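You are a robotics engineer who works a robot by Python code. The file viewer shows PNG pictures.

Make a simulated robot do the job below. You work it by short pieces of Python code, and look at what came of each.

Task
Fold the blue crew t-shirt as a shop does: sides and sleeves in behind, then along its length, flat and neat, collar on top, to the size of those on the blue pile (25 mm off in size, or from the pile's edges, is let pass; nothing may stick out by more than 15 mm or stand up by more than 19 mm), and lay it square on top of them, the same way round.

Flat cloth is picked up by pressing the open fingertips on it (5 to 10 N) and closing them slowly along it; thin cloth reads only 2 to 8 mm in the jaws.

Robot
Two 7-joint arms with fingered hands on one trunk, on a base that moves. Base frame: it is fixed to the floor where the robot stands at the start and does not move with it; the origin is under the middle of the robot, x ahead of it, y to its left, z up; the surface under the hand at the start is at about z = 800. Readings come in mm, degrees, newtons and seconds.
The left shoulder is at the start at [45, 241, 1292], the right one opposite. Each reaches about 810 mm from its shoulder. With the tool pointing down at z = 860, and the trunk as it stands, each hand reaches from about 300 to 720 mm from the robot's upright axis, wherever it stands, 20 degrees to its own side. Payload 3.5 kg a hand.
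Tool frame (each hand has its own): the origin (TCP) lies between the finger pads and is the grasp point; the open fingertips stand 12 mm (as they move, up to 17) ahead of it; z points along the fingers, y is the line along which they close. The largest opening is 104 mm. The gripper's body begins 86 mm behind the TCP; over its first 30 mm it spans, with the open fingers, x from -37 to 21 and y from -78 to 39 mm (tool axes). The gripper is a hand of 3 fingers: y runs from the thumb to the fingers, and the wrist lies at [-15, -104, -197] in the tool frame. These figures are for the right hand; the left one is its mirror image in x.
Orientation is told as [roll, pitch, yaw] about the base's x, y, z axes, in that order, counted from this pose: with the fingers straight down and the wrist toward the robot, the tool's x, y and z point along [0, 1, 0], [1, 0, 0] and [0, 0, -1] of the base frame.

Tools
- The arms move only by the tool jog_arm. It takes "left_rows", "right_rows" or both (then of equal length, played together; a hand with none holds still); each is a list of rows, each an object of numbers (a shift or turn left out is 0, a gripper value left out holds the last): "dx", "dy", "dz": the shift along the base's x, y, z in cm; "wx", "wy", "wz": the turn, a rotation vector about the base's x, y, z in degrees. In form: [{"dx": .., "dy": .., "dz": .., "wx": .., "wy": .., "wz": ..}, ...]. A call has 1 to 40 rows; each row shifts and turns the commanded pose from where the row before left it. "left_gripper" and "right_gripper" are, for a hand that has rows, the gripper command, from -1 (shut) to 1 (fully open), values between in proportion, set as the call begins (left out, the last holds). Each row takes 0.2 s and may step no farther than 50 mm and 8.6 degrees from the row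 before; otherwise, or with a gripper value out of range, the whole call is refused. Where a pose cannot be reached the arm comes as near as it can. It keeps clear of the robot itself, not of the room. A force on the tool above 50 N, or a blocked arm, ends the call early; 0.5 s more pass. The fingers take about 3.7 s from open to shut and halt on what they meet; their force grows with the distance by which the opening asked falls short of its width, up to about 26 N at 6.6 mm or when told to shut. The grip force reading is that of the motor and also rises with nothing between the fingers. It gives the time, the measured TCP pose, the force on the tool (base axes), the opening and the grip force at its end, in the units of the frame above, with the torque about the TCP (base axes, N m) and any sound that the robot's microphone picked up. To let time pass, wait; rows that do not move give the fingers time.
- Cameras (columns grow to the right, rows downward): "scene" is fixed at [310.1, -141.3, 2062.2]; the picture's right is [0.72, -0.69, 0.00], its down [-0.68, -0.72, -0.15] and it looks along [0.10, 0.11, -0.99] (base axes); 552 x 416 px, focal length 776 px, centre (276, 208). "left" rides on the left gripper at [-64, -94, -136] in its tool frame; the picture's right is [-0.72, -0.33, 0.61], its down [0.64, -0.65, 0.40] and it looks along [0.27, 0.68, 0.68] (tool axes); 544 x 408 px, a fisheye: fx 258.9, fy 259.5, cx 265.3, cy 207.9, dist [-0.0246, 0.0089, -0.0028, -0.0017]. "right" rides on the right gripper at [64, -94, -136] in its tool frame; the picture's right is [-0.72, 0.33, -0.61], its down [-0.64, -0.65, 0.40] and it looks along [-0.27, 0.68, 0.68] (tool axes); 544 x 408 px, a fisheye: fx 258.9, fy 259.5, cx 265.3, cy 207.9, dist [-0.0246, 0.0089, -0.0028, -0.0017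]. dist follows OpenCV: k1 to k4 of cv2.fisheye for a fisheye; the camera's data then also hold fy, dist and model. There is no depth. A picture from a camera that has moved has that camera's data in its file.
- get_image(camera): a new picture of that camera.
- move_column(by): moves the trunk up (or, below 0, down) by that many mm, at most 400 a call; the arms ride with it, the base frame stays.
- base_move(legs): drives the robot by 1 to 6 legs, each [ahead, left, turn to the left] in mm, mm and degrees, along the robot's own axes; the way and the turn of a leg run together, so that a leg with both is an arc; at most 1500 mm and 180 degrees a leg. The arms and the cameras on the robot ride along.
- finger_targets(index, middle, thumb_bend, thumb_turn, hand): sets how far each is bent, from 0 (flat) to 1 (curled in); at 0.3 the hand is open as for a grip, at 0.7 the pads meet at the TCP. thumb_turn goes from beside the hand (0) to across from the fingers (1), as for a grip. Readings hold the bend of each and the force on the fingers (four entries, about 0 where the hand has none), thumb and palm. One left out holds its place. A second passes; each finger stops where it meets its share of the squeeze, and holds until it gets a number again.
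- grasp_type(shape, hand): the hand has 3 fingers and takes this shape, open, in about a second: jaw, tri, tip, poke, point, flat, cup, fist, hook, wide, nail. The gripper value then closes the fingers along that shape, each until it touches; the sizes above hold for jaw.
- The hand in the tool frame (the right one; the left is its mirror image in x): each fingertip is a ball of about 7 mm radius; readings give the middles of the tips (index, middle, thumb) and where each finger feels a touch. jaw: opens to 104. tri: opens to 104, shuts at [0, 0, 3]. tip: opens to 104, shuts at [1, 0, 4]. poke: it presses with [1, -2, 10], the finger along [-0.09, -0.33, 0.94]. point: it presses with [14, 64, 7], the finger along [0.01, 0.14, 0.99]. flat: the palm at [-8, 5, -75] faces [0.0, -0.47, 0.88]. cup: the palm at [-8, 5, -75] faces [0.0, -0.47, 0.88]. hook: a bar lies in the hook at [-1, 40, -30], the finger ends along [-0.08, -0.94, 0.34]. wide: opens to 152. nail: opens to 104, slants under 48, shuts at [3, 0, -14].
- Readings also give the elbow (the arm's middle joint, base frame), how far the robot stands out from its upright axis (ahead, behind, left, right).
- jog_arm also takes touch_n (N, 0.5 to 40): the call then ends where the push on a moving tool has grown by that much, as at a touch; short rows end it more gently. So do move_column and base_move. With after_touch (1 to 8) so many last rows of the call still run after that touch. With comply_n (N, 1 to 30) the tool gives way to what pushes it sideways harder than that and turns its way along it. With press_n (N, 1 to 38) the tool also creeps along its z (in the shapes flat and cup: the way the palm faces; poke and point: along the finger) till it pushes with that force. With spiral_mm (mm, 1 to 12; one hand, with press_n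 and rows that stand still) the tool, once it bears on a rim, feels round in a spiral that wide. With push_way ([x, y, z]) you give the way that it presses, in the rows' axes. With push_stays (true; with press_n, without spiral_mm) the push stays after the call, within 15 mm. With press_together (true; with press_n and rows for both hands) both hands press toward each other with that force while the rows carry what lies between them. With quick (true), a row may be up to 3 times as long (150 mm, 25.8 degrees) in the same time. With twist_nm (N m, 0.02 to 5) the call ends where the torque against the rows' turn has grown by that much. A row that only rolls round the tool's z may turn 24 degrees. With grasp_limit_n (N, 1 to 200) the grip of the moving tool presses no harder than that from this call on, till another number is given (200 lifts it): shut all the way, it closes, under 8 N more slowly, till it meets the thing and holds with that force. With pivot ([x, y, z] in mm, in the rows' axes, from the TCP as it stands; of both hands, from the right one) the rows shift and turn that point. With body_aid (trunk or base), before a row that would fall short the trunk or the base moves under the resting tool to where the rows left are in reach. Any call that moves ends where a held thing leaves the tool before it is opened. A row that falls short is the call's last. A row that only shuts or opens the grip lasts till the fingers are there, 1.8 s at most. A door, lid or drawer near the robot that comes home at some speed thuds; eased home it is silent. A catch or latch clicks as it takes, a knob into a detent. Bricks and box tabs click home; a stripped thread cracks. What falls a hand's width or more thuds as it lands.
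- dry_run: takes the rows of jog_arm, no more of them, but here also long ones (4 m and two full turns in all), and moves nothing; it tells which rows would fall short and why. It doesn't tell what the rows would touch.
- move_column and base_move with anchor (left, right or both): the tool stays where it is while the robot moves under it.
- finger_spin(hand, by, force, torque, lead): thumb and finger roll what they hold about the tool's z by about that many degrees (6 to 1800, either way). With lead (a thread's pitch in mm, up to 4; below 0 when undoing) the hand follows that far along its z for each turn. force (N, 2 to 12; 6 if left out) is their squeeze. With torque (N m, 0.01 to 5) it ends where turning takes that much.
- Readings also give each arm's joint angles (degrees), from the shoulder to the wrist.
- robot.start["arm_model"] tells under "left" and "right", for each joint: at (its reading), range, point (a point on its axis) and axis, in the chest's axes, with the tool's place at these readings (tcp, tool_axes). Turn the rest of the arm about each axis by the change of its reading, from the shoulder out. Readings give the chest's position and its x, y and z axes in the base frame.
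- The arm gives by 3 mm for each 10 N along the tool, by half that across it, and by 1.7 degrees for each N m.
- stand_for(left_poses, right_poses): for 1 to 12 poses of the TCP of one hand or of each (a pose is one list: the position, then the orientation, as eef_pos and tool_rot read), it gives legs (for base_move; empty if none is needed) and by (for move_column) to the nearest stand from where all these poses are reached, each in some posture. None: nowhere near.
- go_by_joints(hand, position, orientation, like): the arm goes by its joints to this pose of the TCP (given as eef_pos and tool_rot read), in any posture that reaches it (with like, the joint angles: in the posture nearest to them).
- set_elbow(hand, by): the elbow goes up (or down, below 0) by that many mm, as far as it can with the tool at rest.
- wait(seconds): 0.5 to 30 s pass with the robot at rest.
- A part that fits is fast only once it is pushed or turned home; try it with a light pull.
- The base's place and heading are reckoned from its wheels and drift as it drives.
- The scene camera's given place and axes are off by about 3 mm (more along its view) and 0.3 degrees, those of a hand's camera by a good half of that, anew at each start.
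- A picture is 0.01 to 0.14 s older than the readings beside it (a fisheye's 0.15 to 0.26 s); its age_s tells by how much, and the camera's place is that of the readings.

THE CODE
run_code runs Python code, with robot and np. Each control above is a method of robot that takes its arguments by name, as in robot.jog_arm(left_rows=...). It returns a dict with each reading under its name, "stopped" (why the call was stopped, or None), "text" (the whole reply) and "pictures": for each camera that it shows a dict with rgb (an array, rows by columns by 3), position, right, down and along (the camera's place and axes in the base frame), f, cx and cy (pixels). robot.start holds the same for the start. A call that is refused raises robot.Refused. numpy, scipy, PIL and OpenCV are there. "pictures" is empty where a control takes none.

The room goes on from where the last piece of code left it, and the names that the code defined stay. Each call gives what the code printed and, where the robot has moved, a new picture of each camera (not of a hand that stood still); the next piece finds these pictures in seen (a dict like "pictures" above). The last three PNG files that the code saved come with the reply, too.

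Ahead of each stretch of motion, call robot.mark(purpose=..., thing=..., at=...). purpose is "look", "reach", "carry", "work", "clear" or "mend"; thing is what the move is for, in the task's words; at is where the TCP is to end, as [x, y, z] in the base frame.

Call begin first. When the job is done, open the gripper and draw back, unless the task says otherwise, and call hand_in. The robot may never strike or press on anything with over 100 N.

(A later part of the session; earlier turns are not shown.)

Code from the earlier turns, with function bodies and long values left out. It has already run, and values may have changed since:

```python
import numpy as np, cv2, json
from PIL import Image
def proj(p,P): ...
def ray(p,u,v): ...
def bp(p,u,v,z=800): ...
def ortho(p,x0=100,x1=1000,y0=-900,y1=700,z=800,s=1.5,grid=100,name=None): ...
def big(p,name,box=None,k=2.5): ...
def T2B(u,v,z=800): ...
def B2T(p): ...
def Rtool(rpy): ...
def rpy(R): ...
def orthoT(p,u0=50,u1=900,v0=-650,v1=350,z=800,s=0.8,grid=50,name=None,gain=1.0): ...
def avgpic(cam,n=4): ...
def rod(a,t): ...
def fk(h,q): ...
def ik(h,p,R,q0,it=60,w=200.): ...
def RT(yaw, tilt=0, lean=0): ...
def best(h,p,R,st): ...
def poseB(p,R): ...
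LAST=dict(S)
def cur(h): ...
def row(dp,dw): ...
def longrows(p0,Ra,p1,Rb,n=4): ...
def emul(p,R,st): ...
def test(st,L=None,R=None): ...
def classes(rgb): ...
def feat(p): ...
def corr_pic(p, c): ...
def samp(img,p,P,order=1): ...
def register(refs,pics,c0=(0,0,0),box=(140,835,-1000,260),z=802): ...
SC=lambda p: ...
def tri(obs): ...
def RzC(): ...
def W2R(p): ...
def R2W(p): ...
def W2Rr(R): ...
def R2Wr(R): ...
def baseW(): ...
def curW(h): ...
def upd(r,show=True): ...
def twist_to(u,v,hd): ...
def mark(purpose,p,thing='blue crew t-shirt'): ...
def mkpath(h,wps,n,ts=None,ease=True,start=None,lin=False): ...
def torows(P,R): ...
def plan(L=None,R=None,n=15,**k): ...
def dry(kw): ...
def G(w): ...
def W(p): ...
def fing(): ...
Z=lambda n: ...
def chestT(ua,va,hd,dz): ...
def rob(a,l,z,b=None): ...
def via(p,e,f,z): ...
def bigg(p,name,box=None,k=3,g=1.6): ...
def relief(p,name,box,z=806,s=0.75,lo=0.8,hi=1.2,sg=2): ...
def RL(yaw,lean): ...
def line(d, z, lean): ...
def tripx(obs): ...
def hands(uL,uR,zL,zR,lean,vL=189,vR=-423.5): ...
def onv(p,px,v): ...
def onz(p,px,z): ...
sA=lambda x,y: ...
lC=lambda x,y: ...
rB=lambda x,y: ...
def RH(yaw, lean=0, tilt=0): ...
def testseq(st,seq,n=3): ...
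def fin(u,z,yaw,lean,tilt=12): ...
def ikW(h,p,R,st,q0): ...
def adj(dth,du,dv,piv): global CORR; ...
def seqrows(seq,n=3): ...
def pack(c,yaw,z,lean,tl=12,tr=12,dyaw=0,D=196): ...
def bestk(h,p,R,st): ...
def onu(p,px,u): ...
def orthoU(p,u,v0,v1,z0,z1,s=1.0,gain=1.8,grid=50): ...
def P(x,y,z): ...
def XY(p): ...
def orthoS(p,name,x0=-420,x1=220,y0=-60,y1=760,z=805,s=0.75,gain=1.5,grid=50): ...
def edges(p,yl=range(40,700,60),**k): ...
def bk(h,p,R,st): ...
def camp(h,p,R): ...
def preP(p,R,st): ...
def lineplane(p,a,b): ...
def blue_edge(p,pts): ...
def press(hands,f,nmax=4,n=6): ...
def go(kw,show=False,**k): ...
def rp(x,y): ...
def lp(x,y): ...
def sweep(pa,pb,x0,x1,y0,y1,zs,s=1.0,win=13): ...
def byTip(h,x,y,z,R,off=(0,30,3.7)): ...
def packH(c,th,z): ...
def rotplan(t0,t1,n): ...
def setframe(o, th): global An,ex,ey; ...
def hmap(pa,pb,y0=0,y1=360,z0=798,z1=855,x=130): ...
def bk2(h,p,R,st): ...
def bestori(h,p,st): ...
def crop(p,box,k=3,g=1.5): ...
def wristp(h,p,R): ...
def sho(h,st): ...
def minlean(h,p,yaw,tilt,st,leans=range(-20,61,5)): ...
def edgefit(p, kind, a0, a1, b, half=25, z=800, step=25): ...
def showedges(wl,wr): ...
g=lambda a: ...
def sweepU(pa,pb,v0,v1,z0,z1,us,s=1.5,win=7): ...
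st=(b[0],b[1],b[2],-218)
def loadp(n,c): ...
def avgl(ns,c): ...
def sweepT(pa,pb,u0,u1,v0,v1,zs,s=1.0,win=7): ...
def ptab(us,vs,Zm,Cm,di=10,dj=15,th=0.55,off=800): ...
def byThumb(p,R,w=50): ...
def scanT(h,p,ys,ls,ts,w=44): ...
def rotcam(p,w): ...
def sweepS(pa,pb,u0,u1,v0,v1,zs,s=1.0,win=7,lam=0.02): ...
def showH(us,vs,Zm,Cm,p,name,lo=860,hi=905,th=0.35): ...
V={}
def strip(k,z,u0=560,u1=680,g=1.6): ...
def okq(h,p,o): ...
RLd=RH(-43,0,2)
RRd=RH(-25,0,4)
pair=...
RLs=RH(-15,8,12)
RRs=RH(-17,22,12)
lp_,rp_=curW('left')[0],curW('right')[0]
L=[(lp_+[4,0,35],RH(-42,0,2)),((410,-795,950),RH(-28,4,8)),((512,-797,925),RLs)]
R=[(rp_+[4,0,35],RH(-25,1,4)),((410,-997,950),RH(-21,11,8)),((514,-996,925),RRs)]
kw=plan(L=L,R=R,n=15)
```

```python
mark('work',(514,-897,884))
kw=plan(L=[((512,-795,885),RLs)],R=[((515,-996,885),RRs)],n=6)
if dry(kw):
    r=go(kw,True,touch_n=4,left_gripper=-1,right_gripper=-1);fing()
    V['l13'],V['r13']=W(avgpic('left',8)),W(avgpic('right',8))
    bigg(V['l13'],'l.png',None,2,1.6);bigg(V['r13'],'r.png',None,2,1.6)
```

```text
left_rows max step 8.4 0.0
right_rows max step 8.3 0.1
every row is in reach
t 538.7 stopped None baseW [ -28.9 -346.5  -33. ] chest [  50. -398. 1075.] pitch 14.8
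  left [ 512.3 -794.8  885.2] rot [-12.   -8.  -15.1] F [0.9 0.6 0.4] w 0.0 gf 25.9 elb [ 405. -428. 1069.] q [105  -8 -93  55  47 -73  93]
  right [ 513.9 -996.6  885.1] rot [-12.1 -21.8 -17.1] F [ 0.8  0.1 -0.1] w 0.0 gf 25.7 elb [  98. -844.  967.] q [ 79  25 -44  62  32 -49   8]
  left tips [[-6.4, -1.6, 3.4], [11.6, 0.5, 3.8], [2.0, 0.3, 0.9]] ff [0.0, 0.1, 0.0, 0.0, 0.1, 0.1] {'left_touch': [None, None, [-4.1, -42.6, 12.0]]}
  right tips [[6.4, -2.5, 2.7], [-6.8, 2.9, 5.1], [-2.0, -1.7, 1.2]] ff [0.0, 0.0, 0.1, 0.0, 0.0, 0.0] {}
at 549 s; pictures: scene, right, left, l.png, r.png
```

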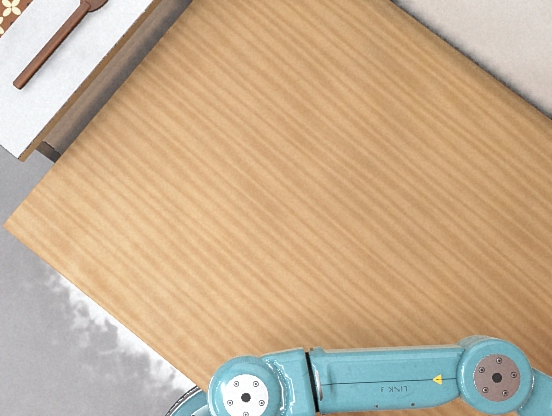

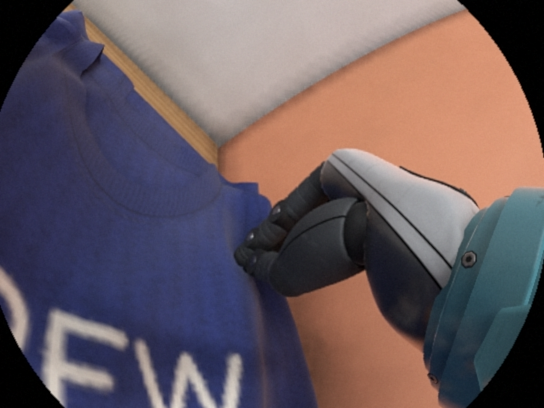

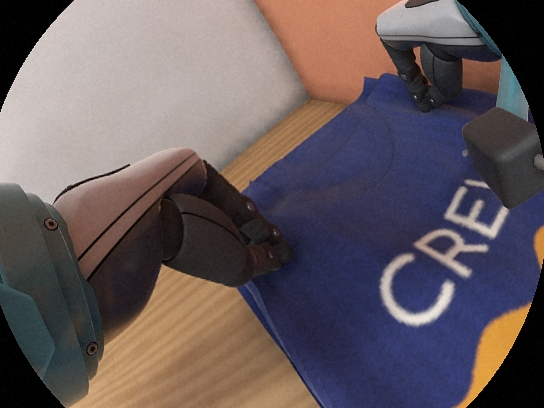

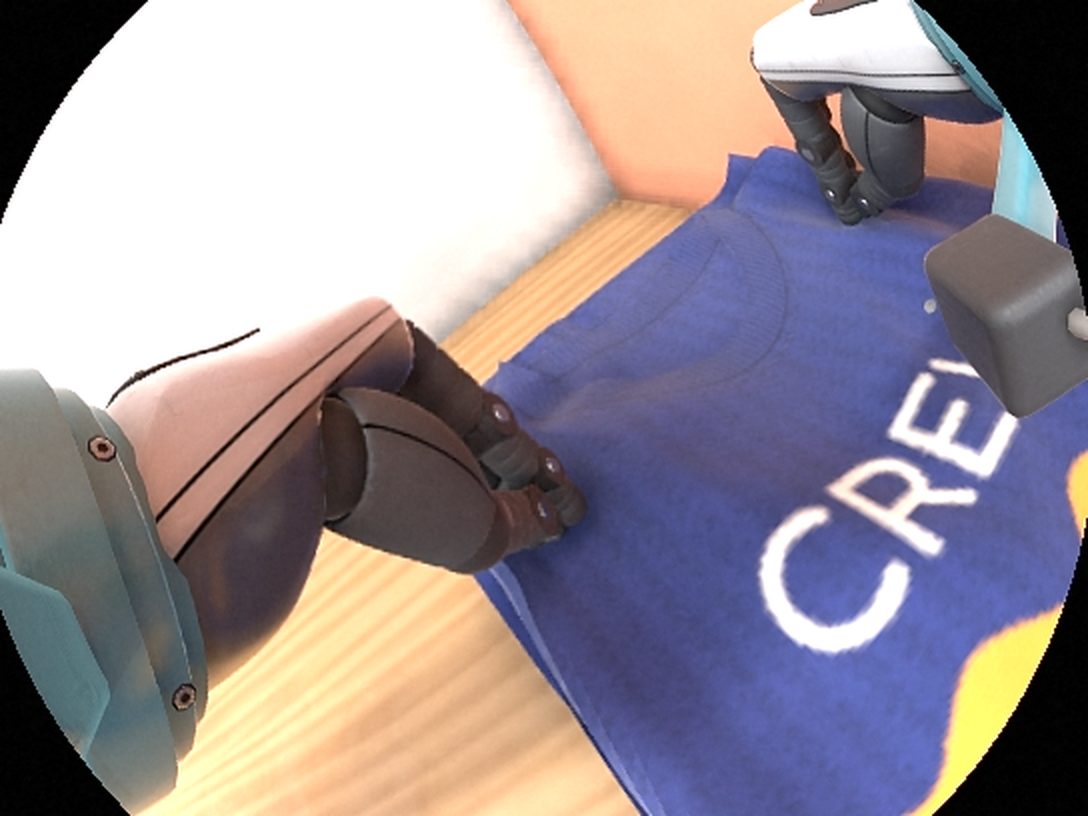

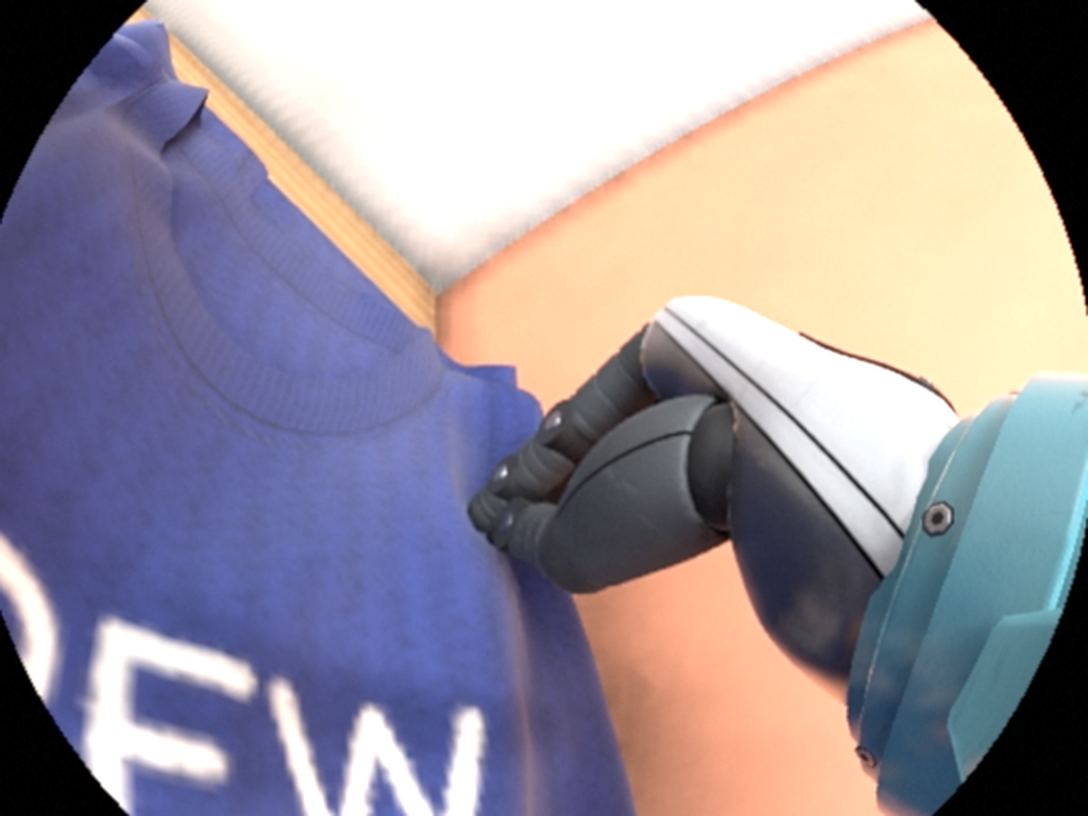

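```python
kw=plan(L=[((513,-795,881.5),RLs),((539,-794,881.5),RLs)],R=[((515,-996,881.5),RRs),((538,-997,881.5),RRs)],n=10,ts=[0,0.25,1],lin=True,ease=False)
if dry(kw):
    mark('work',(538,-896,882))
    r=go(kw,True,touch_n=10)
    V['l14'],V['r14']=W(avgpic('left',4)),W(avgpic('right',4))
    Image.fromarray(np.vstack([pair('l13','l14',884,360,680),pair('r13','r14',870,480,680)])).save('a.png')
    bigg(V['l14'],'l.png',None,2,1.6);bigg(V['r14'],'r.png',None,2,1.6)
```

```text
left_rows max step 3.5 0.0
right_rows max step 3.1 0.1
every row is in reach
t 554.0 stopped None baseW [ -28.9 -346.5  -33. ] chest [  50. -398. 1075.] pitch 14.8
  left [ 538.5 -794.5  881.6] rot [-12.   -7.9 -15.1] F [-0.8  0.1  0.9] w 0.0 gf 26.1 elb [ 405. -428. 1068.] q [105  -8 -94  50  49 -68  89]
  right [ 538.8 -996.3  882.2] rot [-11.7 -22.1 -17.3] F [-0.  -0.2  0. ] w 0.0 gf 26.3 elb [ 123. -829.  980.] q [ 83  19 -44  51  33 -45   6]
at 559 s; pictures: scene, right, left, a.png, l.png, r.png
```

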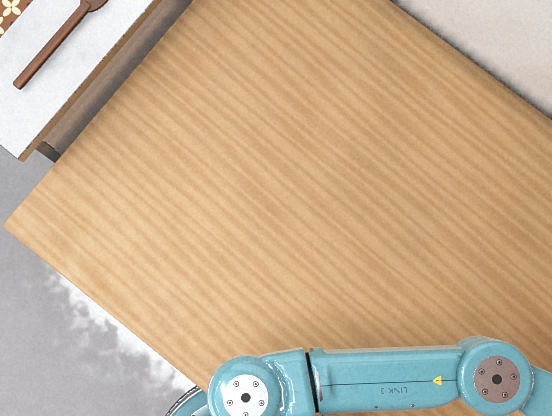

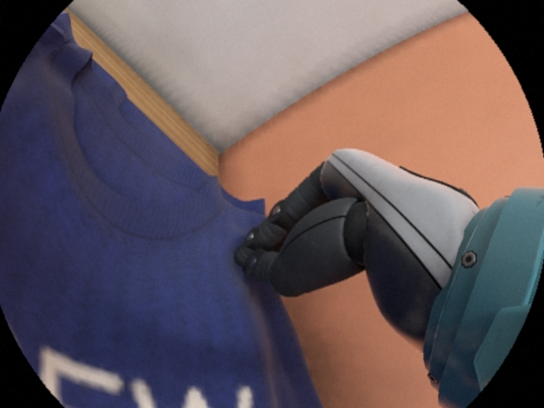

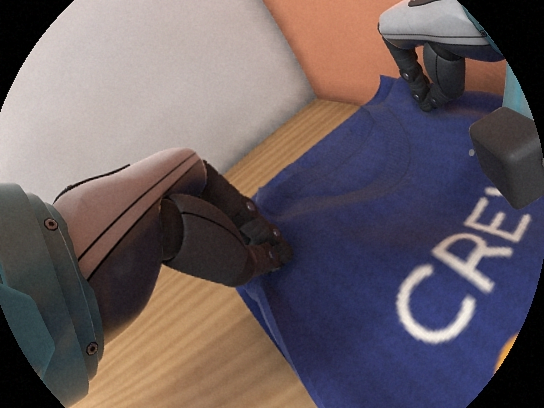

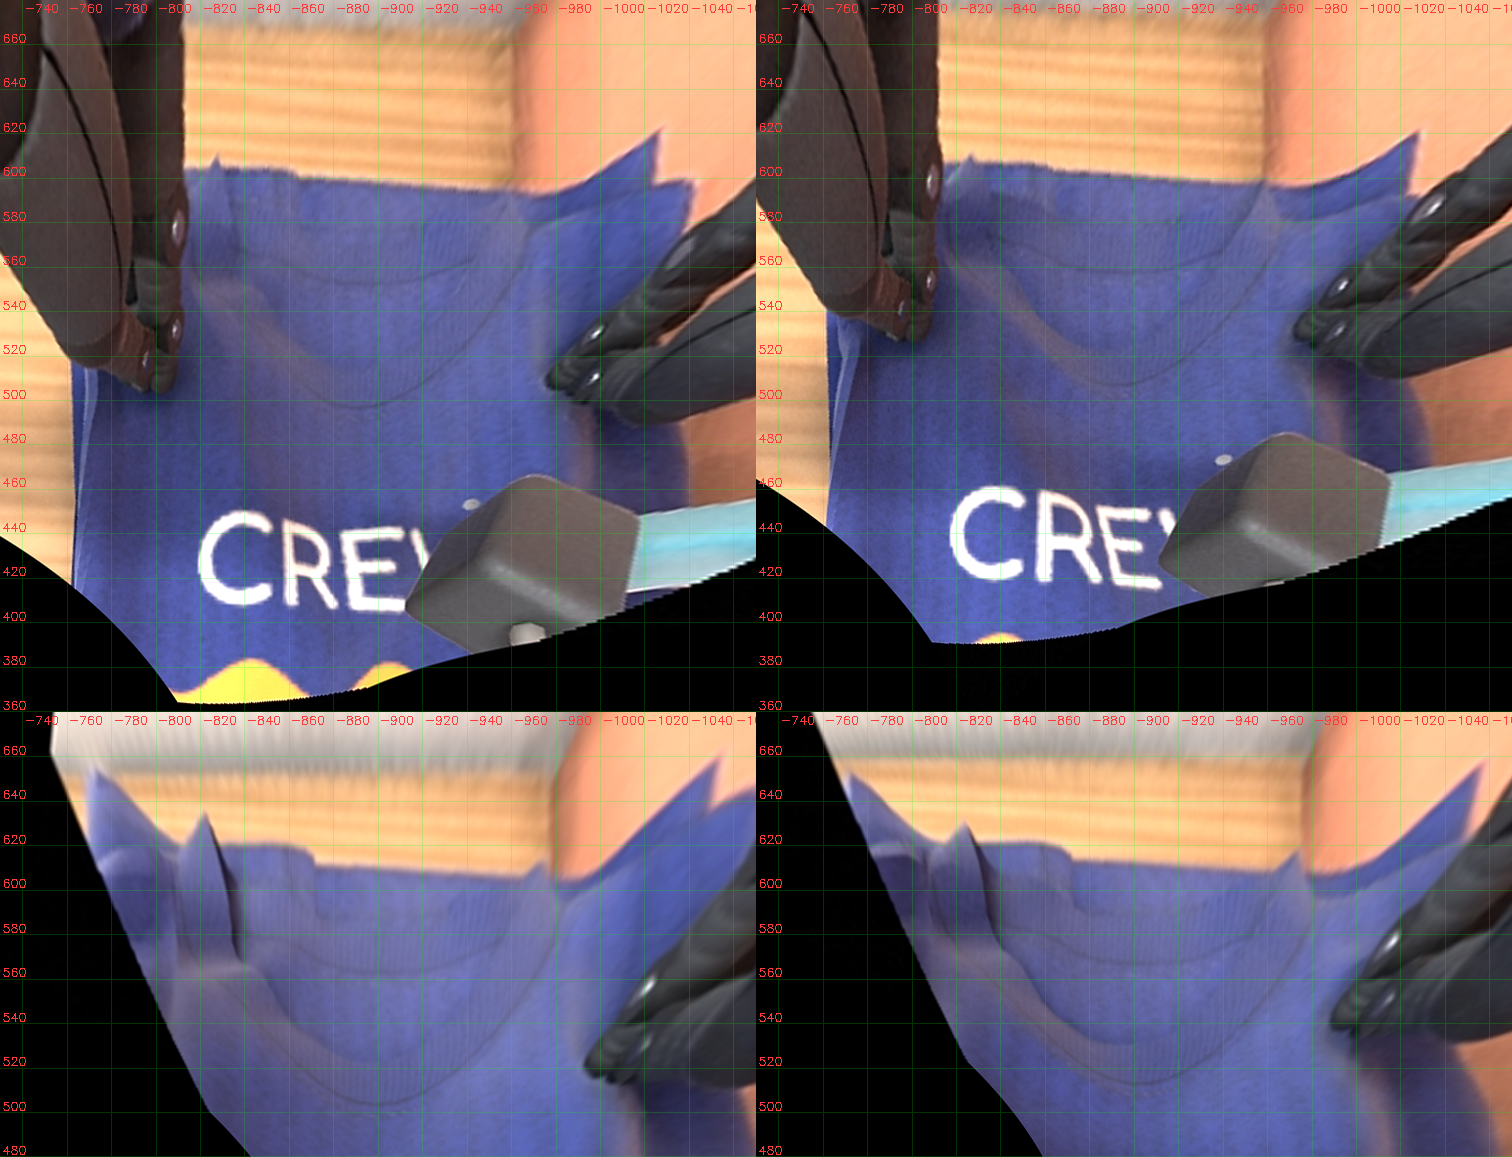

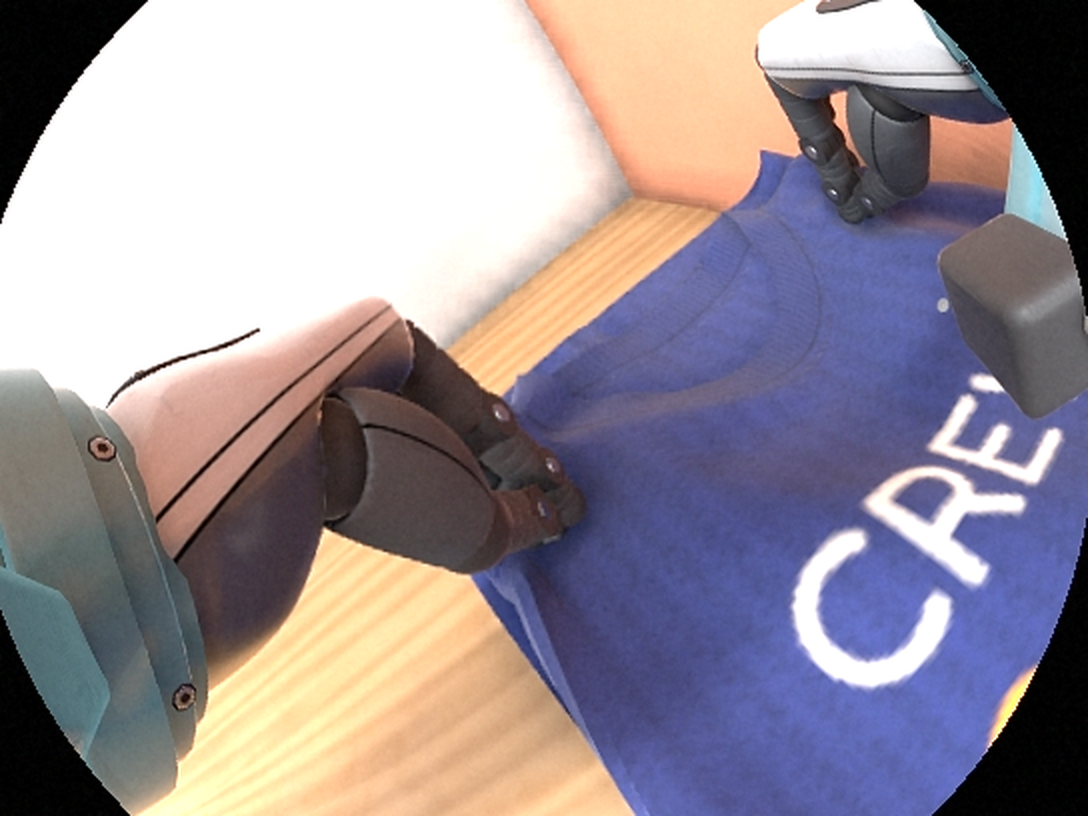

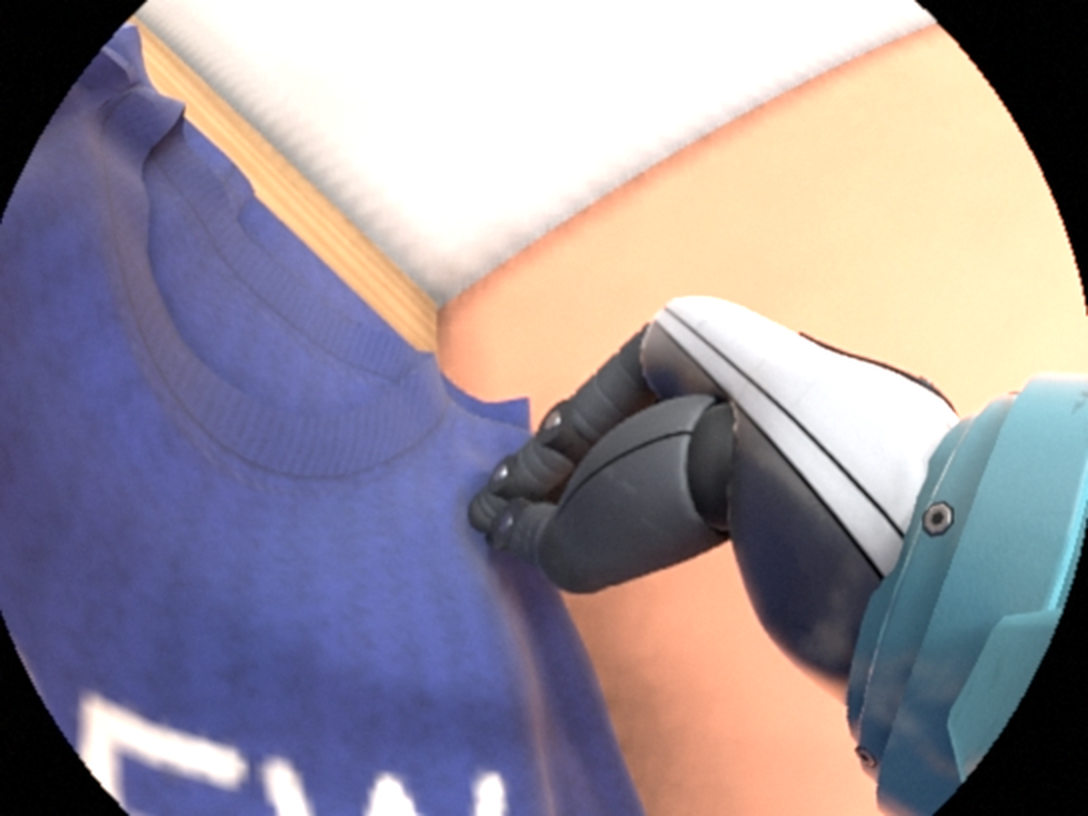

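```python
kw=plan(L=[((538.5,-794.5,878),RLs)],R=[((538.5,-996.5,877),RRs)],n=3,ease=False)
kw={k:v+Z(3) for k,v in kw.items()}
r=go(kw,True,touch_n=6)
```

```text
left_rows max step 1.2 0.0
right_rows max step 1.7 0.1
t 562.7 stopped None baseW [ -28.8 -346.5  -33. ] chest [  50. -397. 1075.] pitch 14.8
  left [ 538.3 -794.2  879.7] rot [-12.   -8.  -15.1] F [ 0.8 -0.5  4.7] w 0.0 gf 25.7 elb [ 405. -428. 1067.] q [104  -8 -94  50  48 -68  89]
  right [ 537.6 -996.7  877.5] rot [-12.2 -21.9 -16.6] F [1.  0.2 2.3] w 0.0 gf 26.0 elb [ 122. -829.  978.] q [ 82  19 -44  51  33 -44   5]
at 563 s; pictures: scene, right
```

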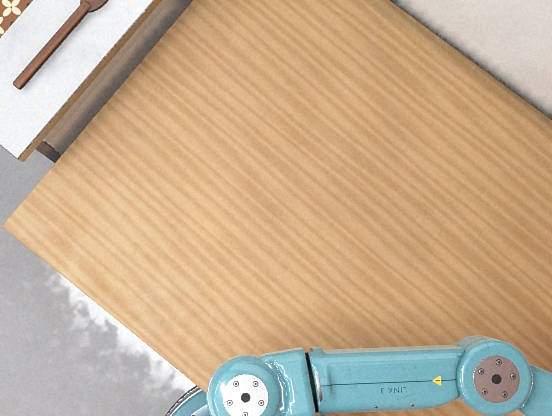

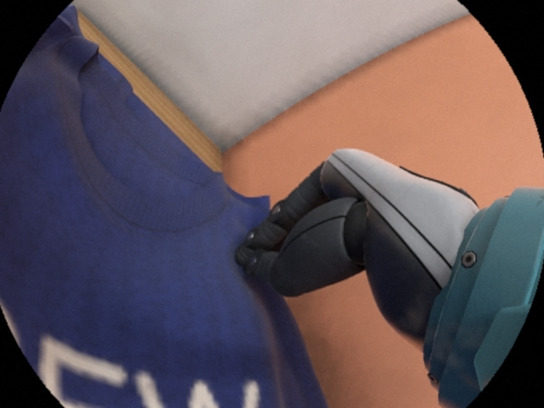

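```python
lp_,rp_=curW('left')[0],curW('right')[0]
kw=plan(L=[(lp_+[21,1,0],RLs)],R=[(rp_+[19,-1,0],RH(-17,24,12))],n=8,ease=False)
if dry(kw):
    mark('work',(558,-896,879))
    r=go(kw,True,press_n=4)
    V['l15'],V['r15']=W(avgpic('left',4)),W(avgpic('right',4))
    Image.fromarray(np.vstack([pair('l14','l15',884,380,680),pair('r14','r15',870,480,680)])).save('a.png')
    bigg(V['l15'],'l.png',None,2,1.6);bigg(V['r15'],'r.png',None,2,1.6)
```

```text
left_rows max step 2.6 0.0
right_rows max step 2.4 0.3
every row is in reach
t 568.3 stopped None baseW [ -28.9 -346.5  -33. ] chest [  49. -397. 1075.] pitch 14.7
  left [ 557.7 -793.8  879.1] rot [-12.1  -7.9 -14.8] F [-2.5  0.5  3.9] w 0.0 gf 25.5 elb [ 401. -431. 1064.] q [104  -9 -93  44  49 -66  85]
  right [ 556.8 -998.3  877.3] rot [-11.8 -24.1 -17.3] F [-0.8  0.1  1.8] w 0.0 gf 26.3 elb [ 140. -817.  986.] q [ 84  15 -44  43  32 -39   4]
at 574 s; pictures: scene, right, left, a.png, l.png, r.png
```

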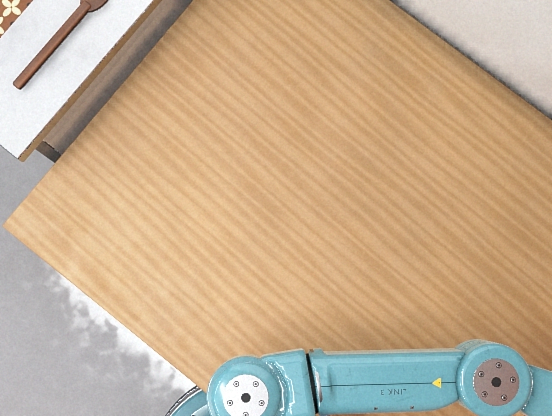

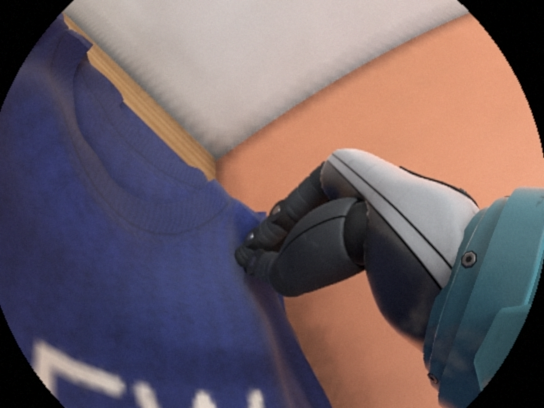

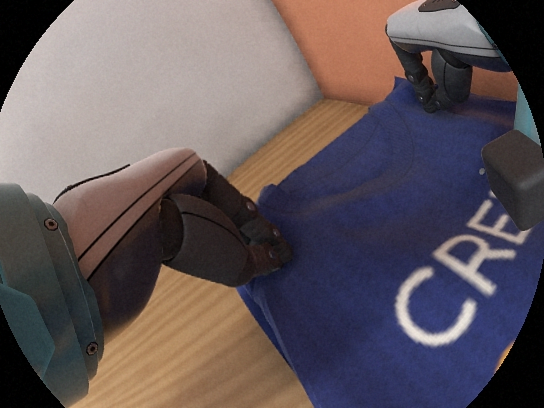

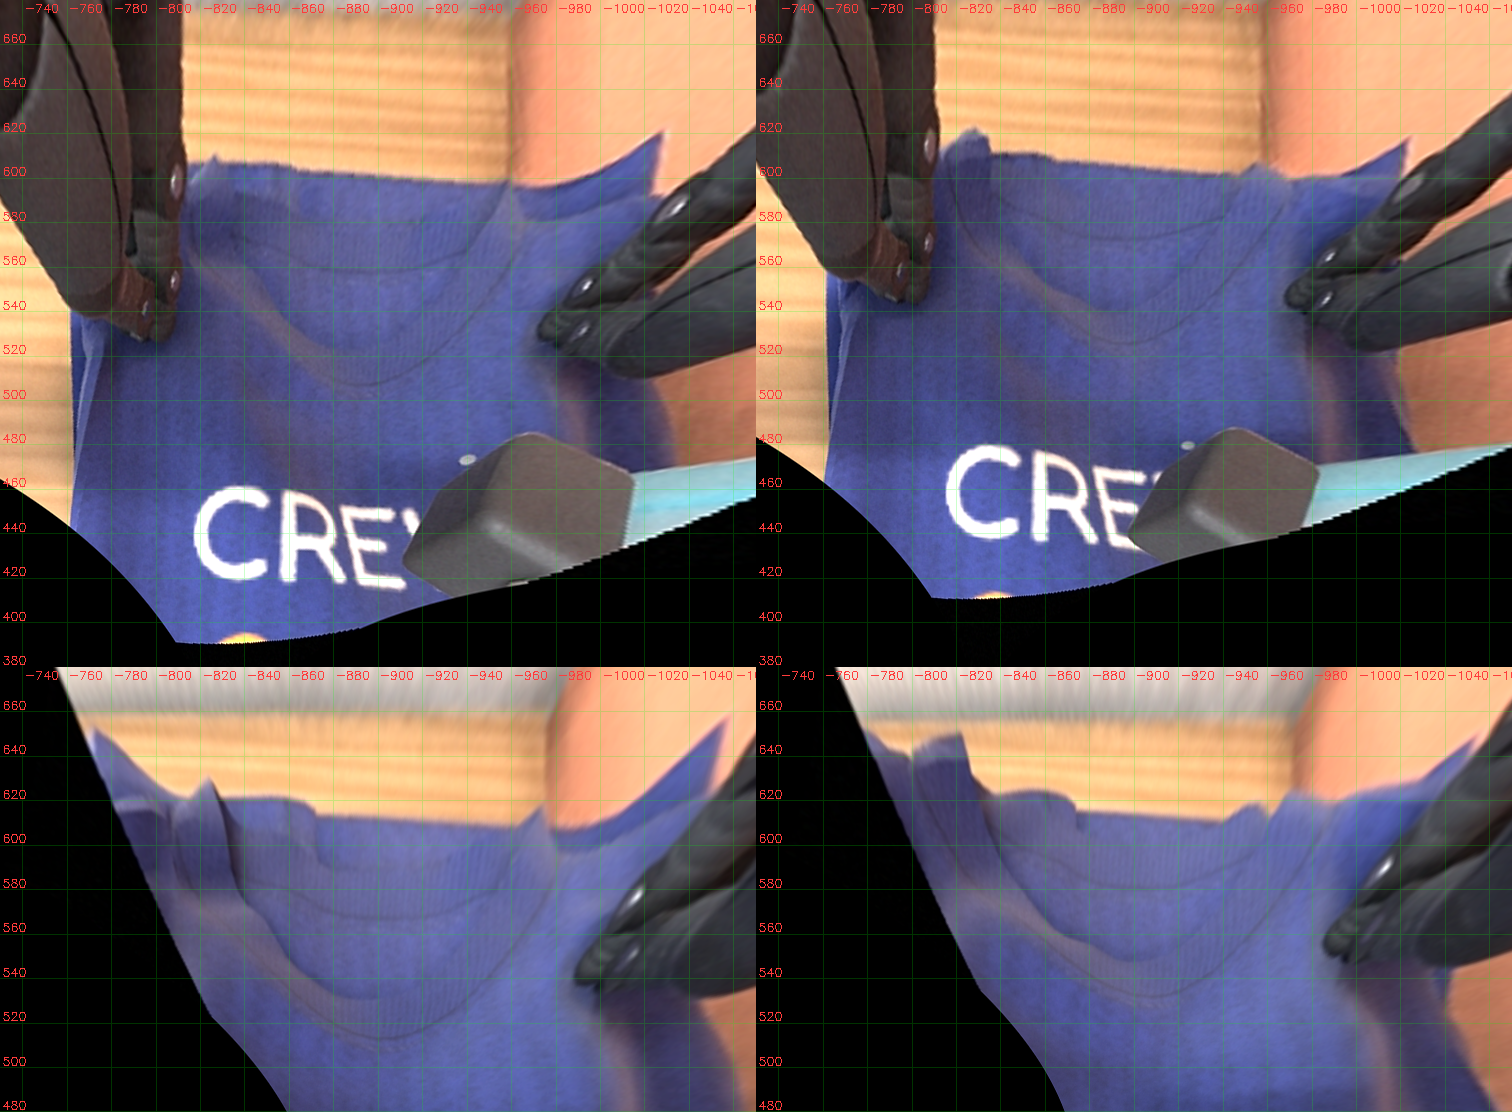

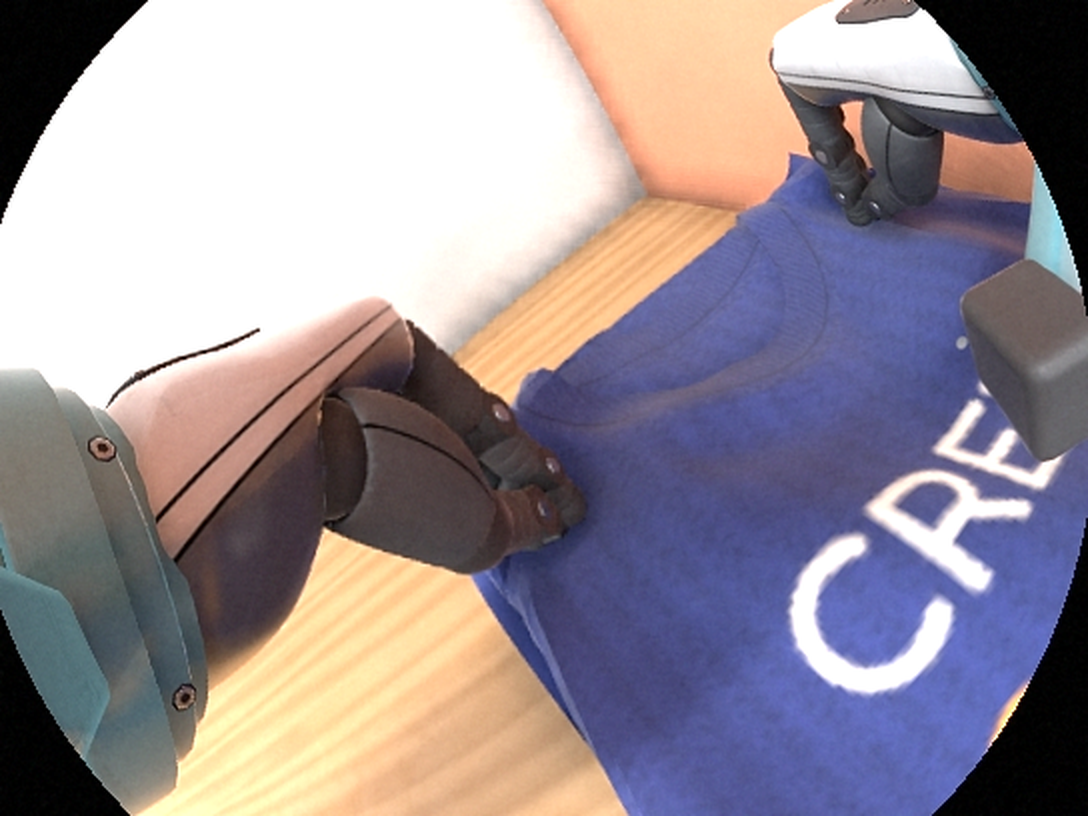

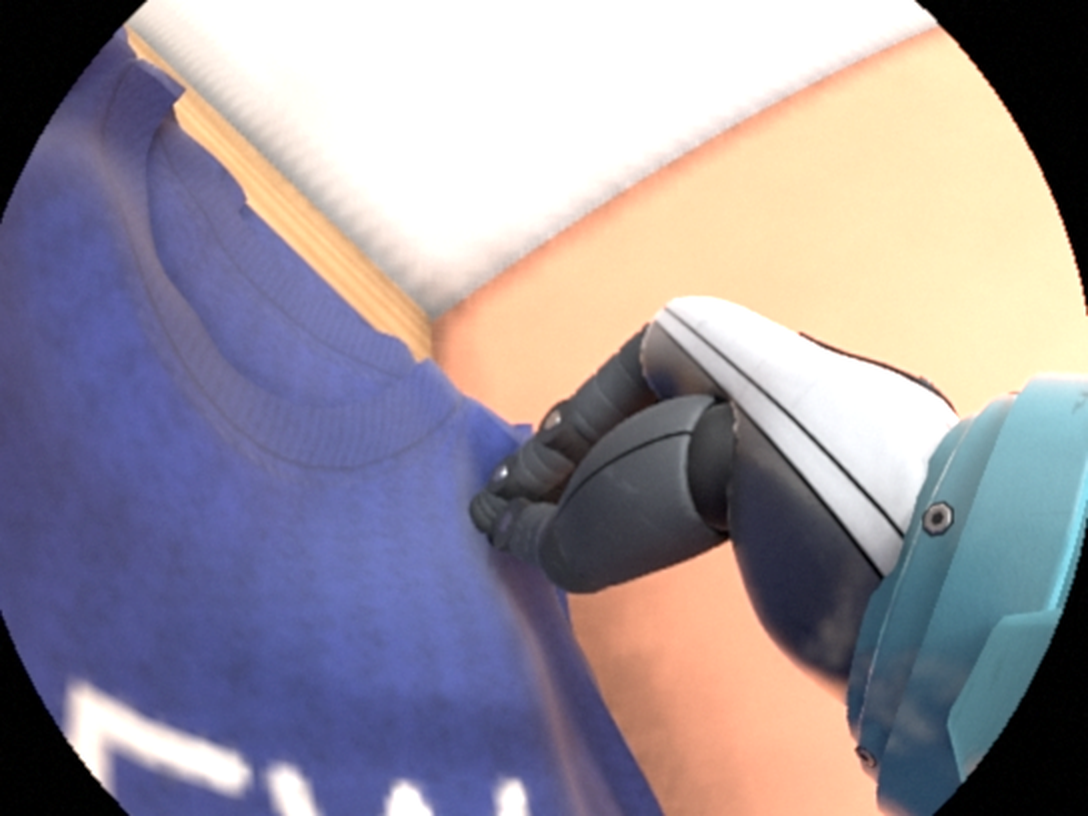

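```python
lp_,rp_=curW('left')[0],curW('right')[0]
kw=plan(L=[(lp_+[15,0.5,0],RH(-15,9,13))],R=[(rp_+[17,-1,-0.7],RH(-17,27,12))],n=7,ease=False)
print(np.linalg.norm(camp('left',lp_+[15,0.5,0],RH(-15,9,13))-camp('right',rp_+[17,-1,0],RH(-17,27,12))))
if dry(kw):
    mark('work',(573,-896,878))
    r=go(kw,True,press_n=4)
    V['l16'],V['r16']=W(avgpic('left',3)),W(avgpic('right',3))
    Image.fromarray(np.vstack([pair('l15','l16',884,400,700),pair('r15','r16',870,500,700)])).save('a.png')
    bigg(V['l16'],'l.png',None,2,1.6);bigg(V['r16'],'r.png',None,2,1.6)
```

```text
left_rows max step 2.1 0.2
right_rows max step 2.4 0.4
104.80599322641643
every row is in reach
t 578.2 stopped None baseW [ -28.9 -346.5  -33. ] chest [  49. -397. 1075.] pitch 14.7
  left [ 572.8 -792.8  879.1] rot [-13.   -9.  -14.8] F [-2.7  0.2  3.6] w 0.0 gf 26.0 elb [ 404. -429. 1062.] q [103  -8 -93  43  48 -63  85]
  right [ 573.6 -999.2  876.5] rot [-12.4 -26.9 -16.8] F [-0.8 -0.1  1.9] w 0.0 gf 26.0 elb [ 154. -804.  993.] q [ 86  12 -44  35  32 -32   2]
at 582 s; pictures: scene, right, left, a.png, l.png, r.png
```

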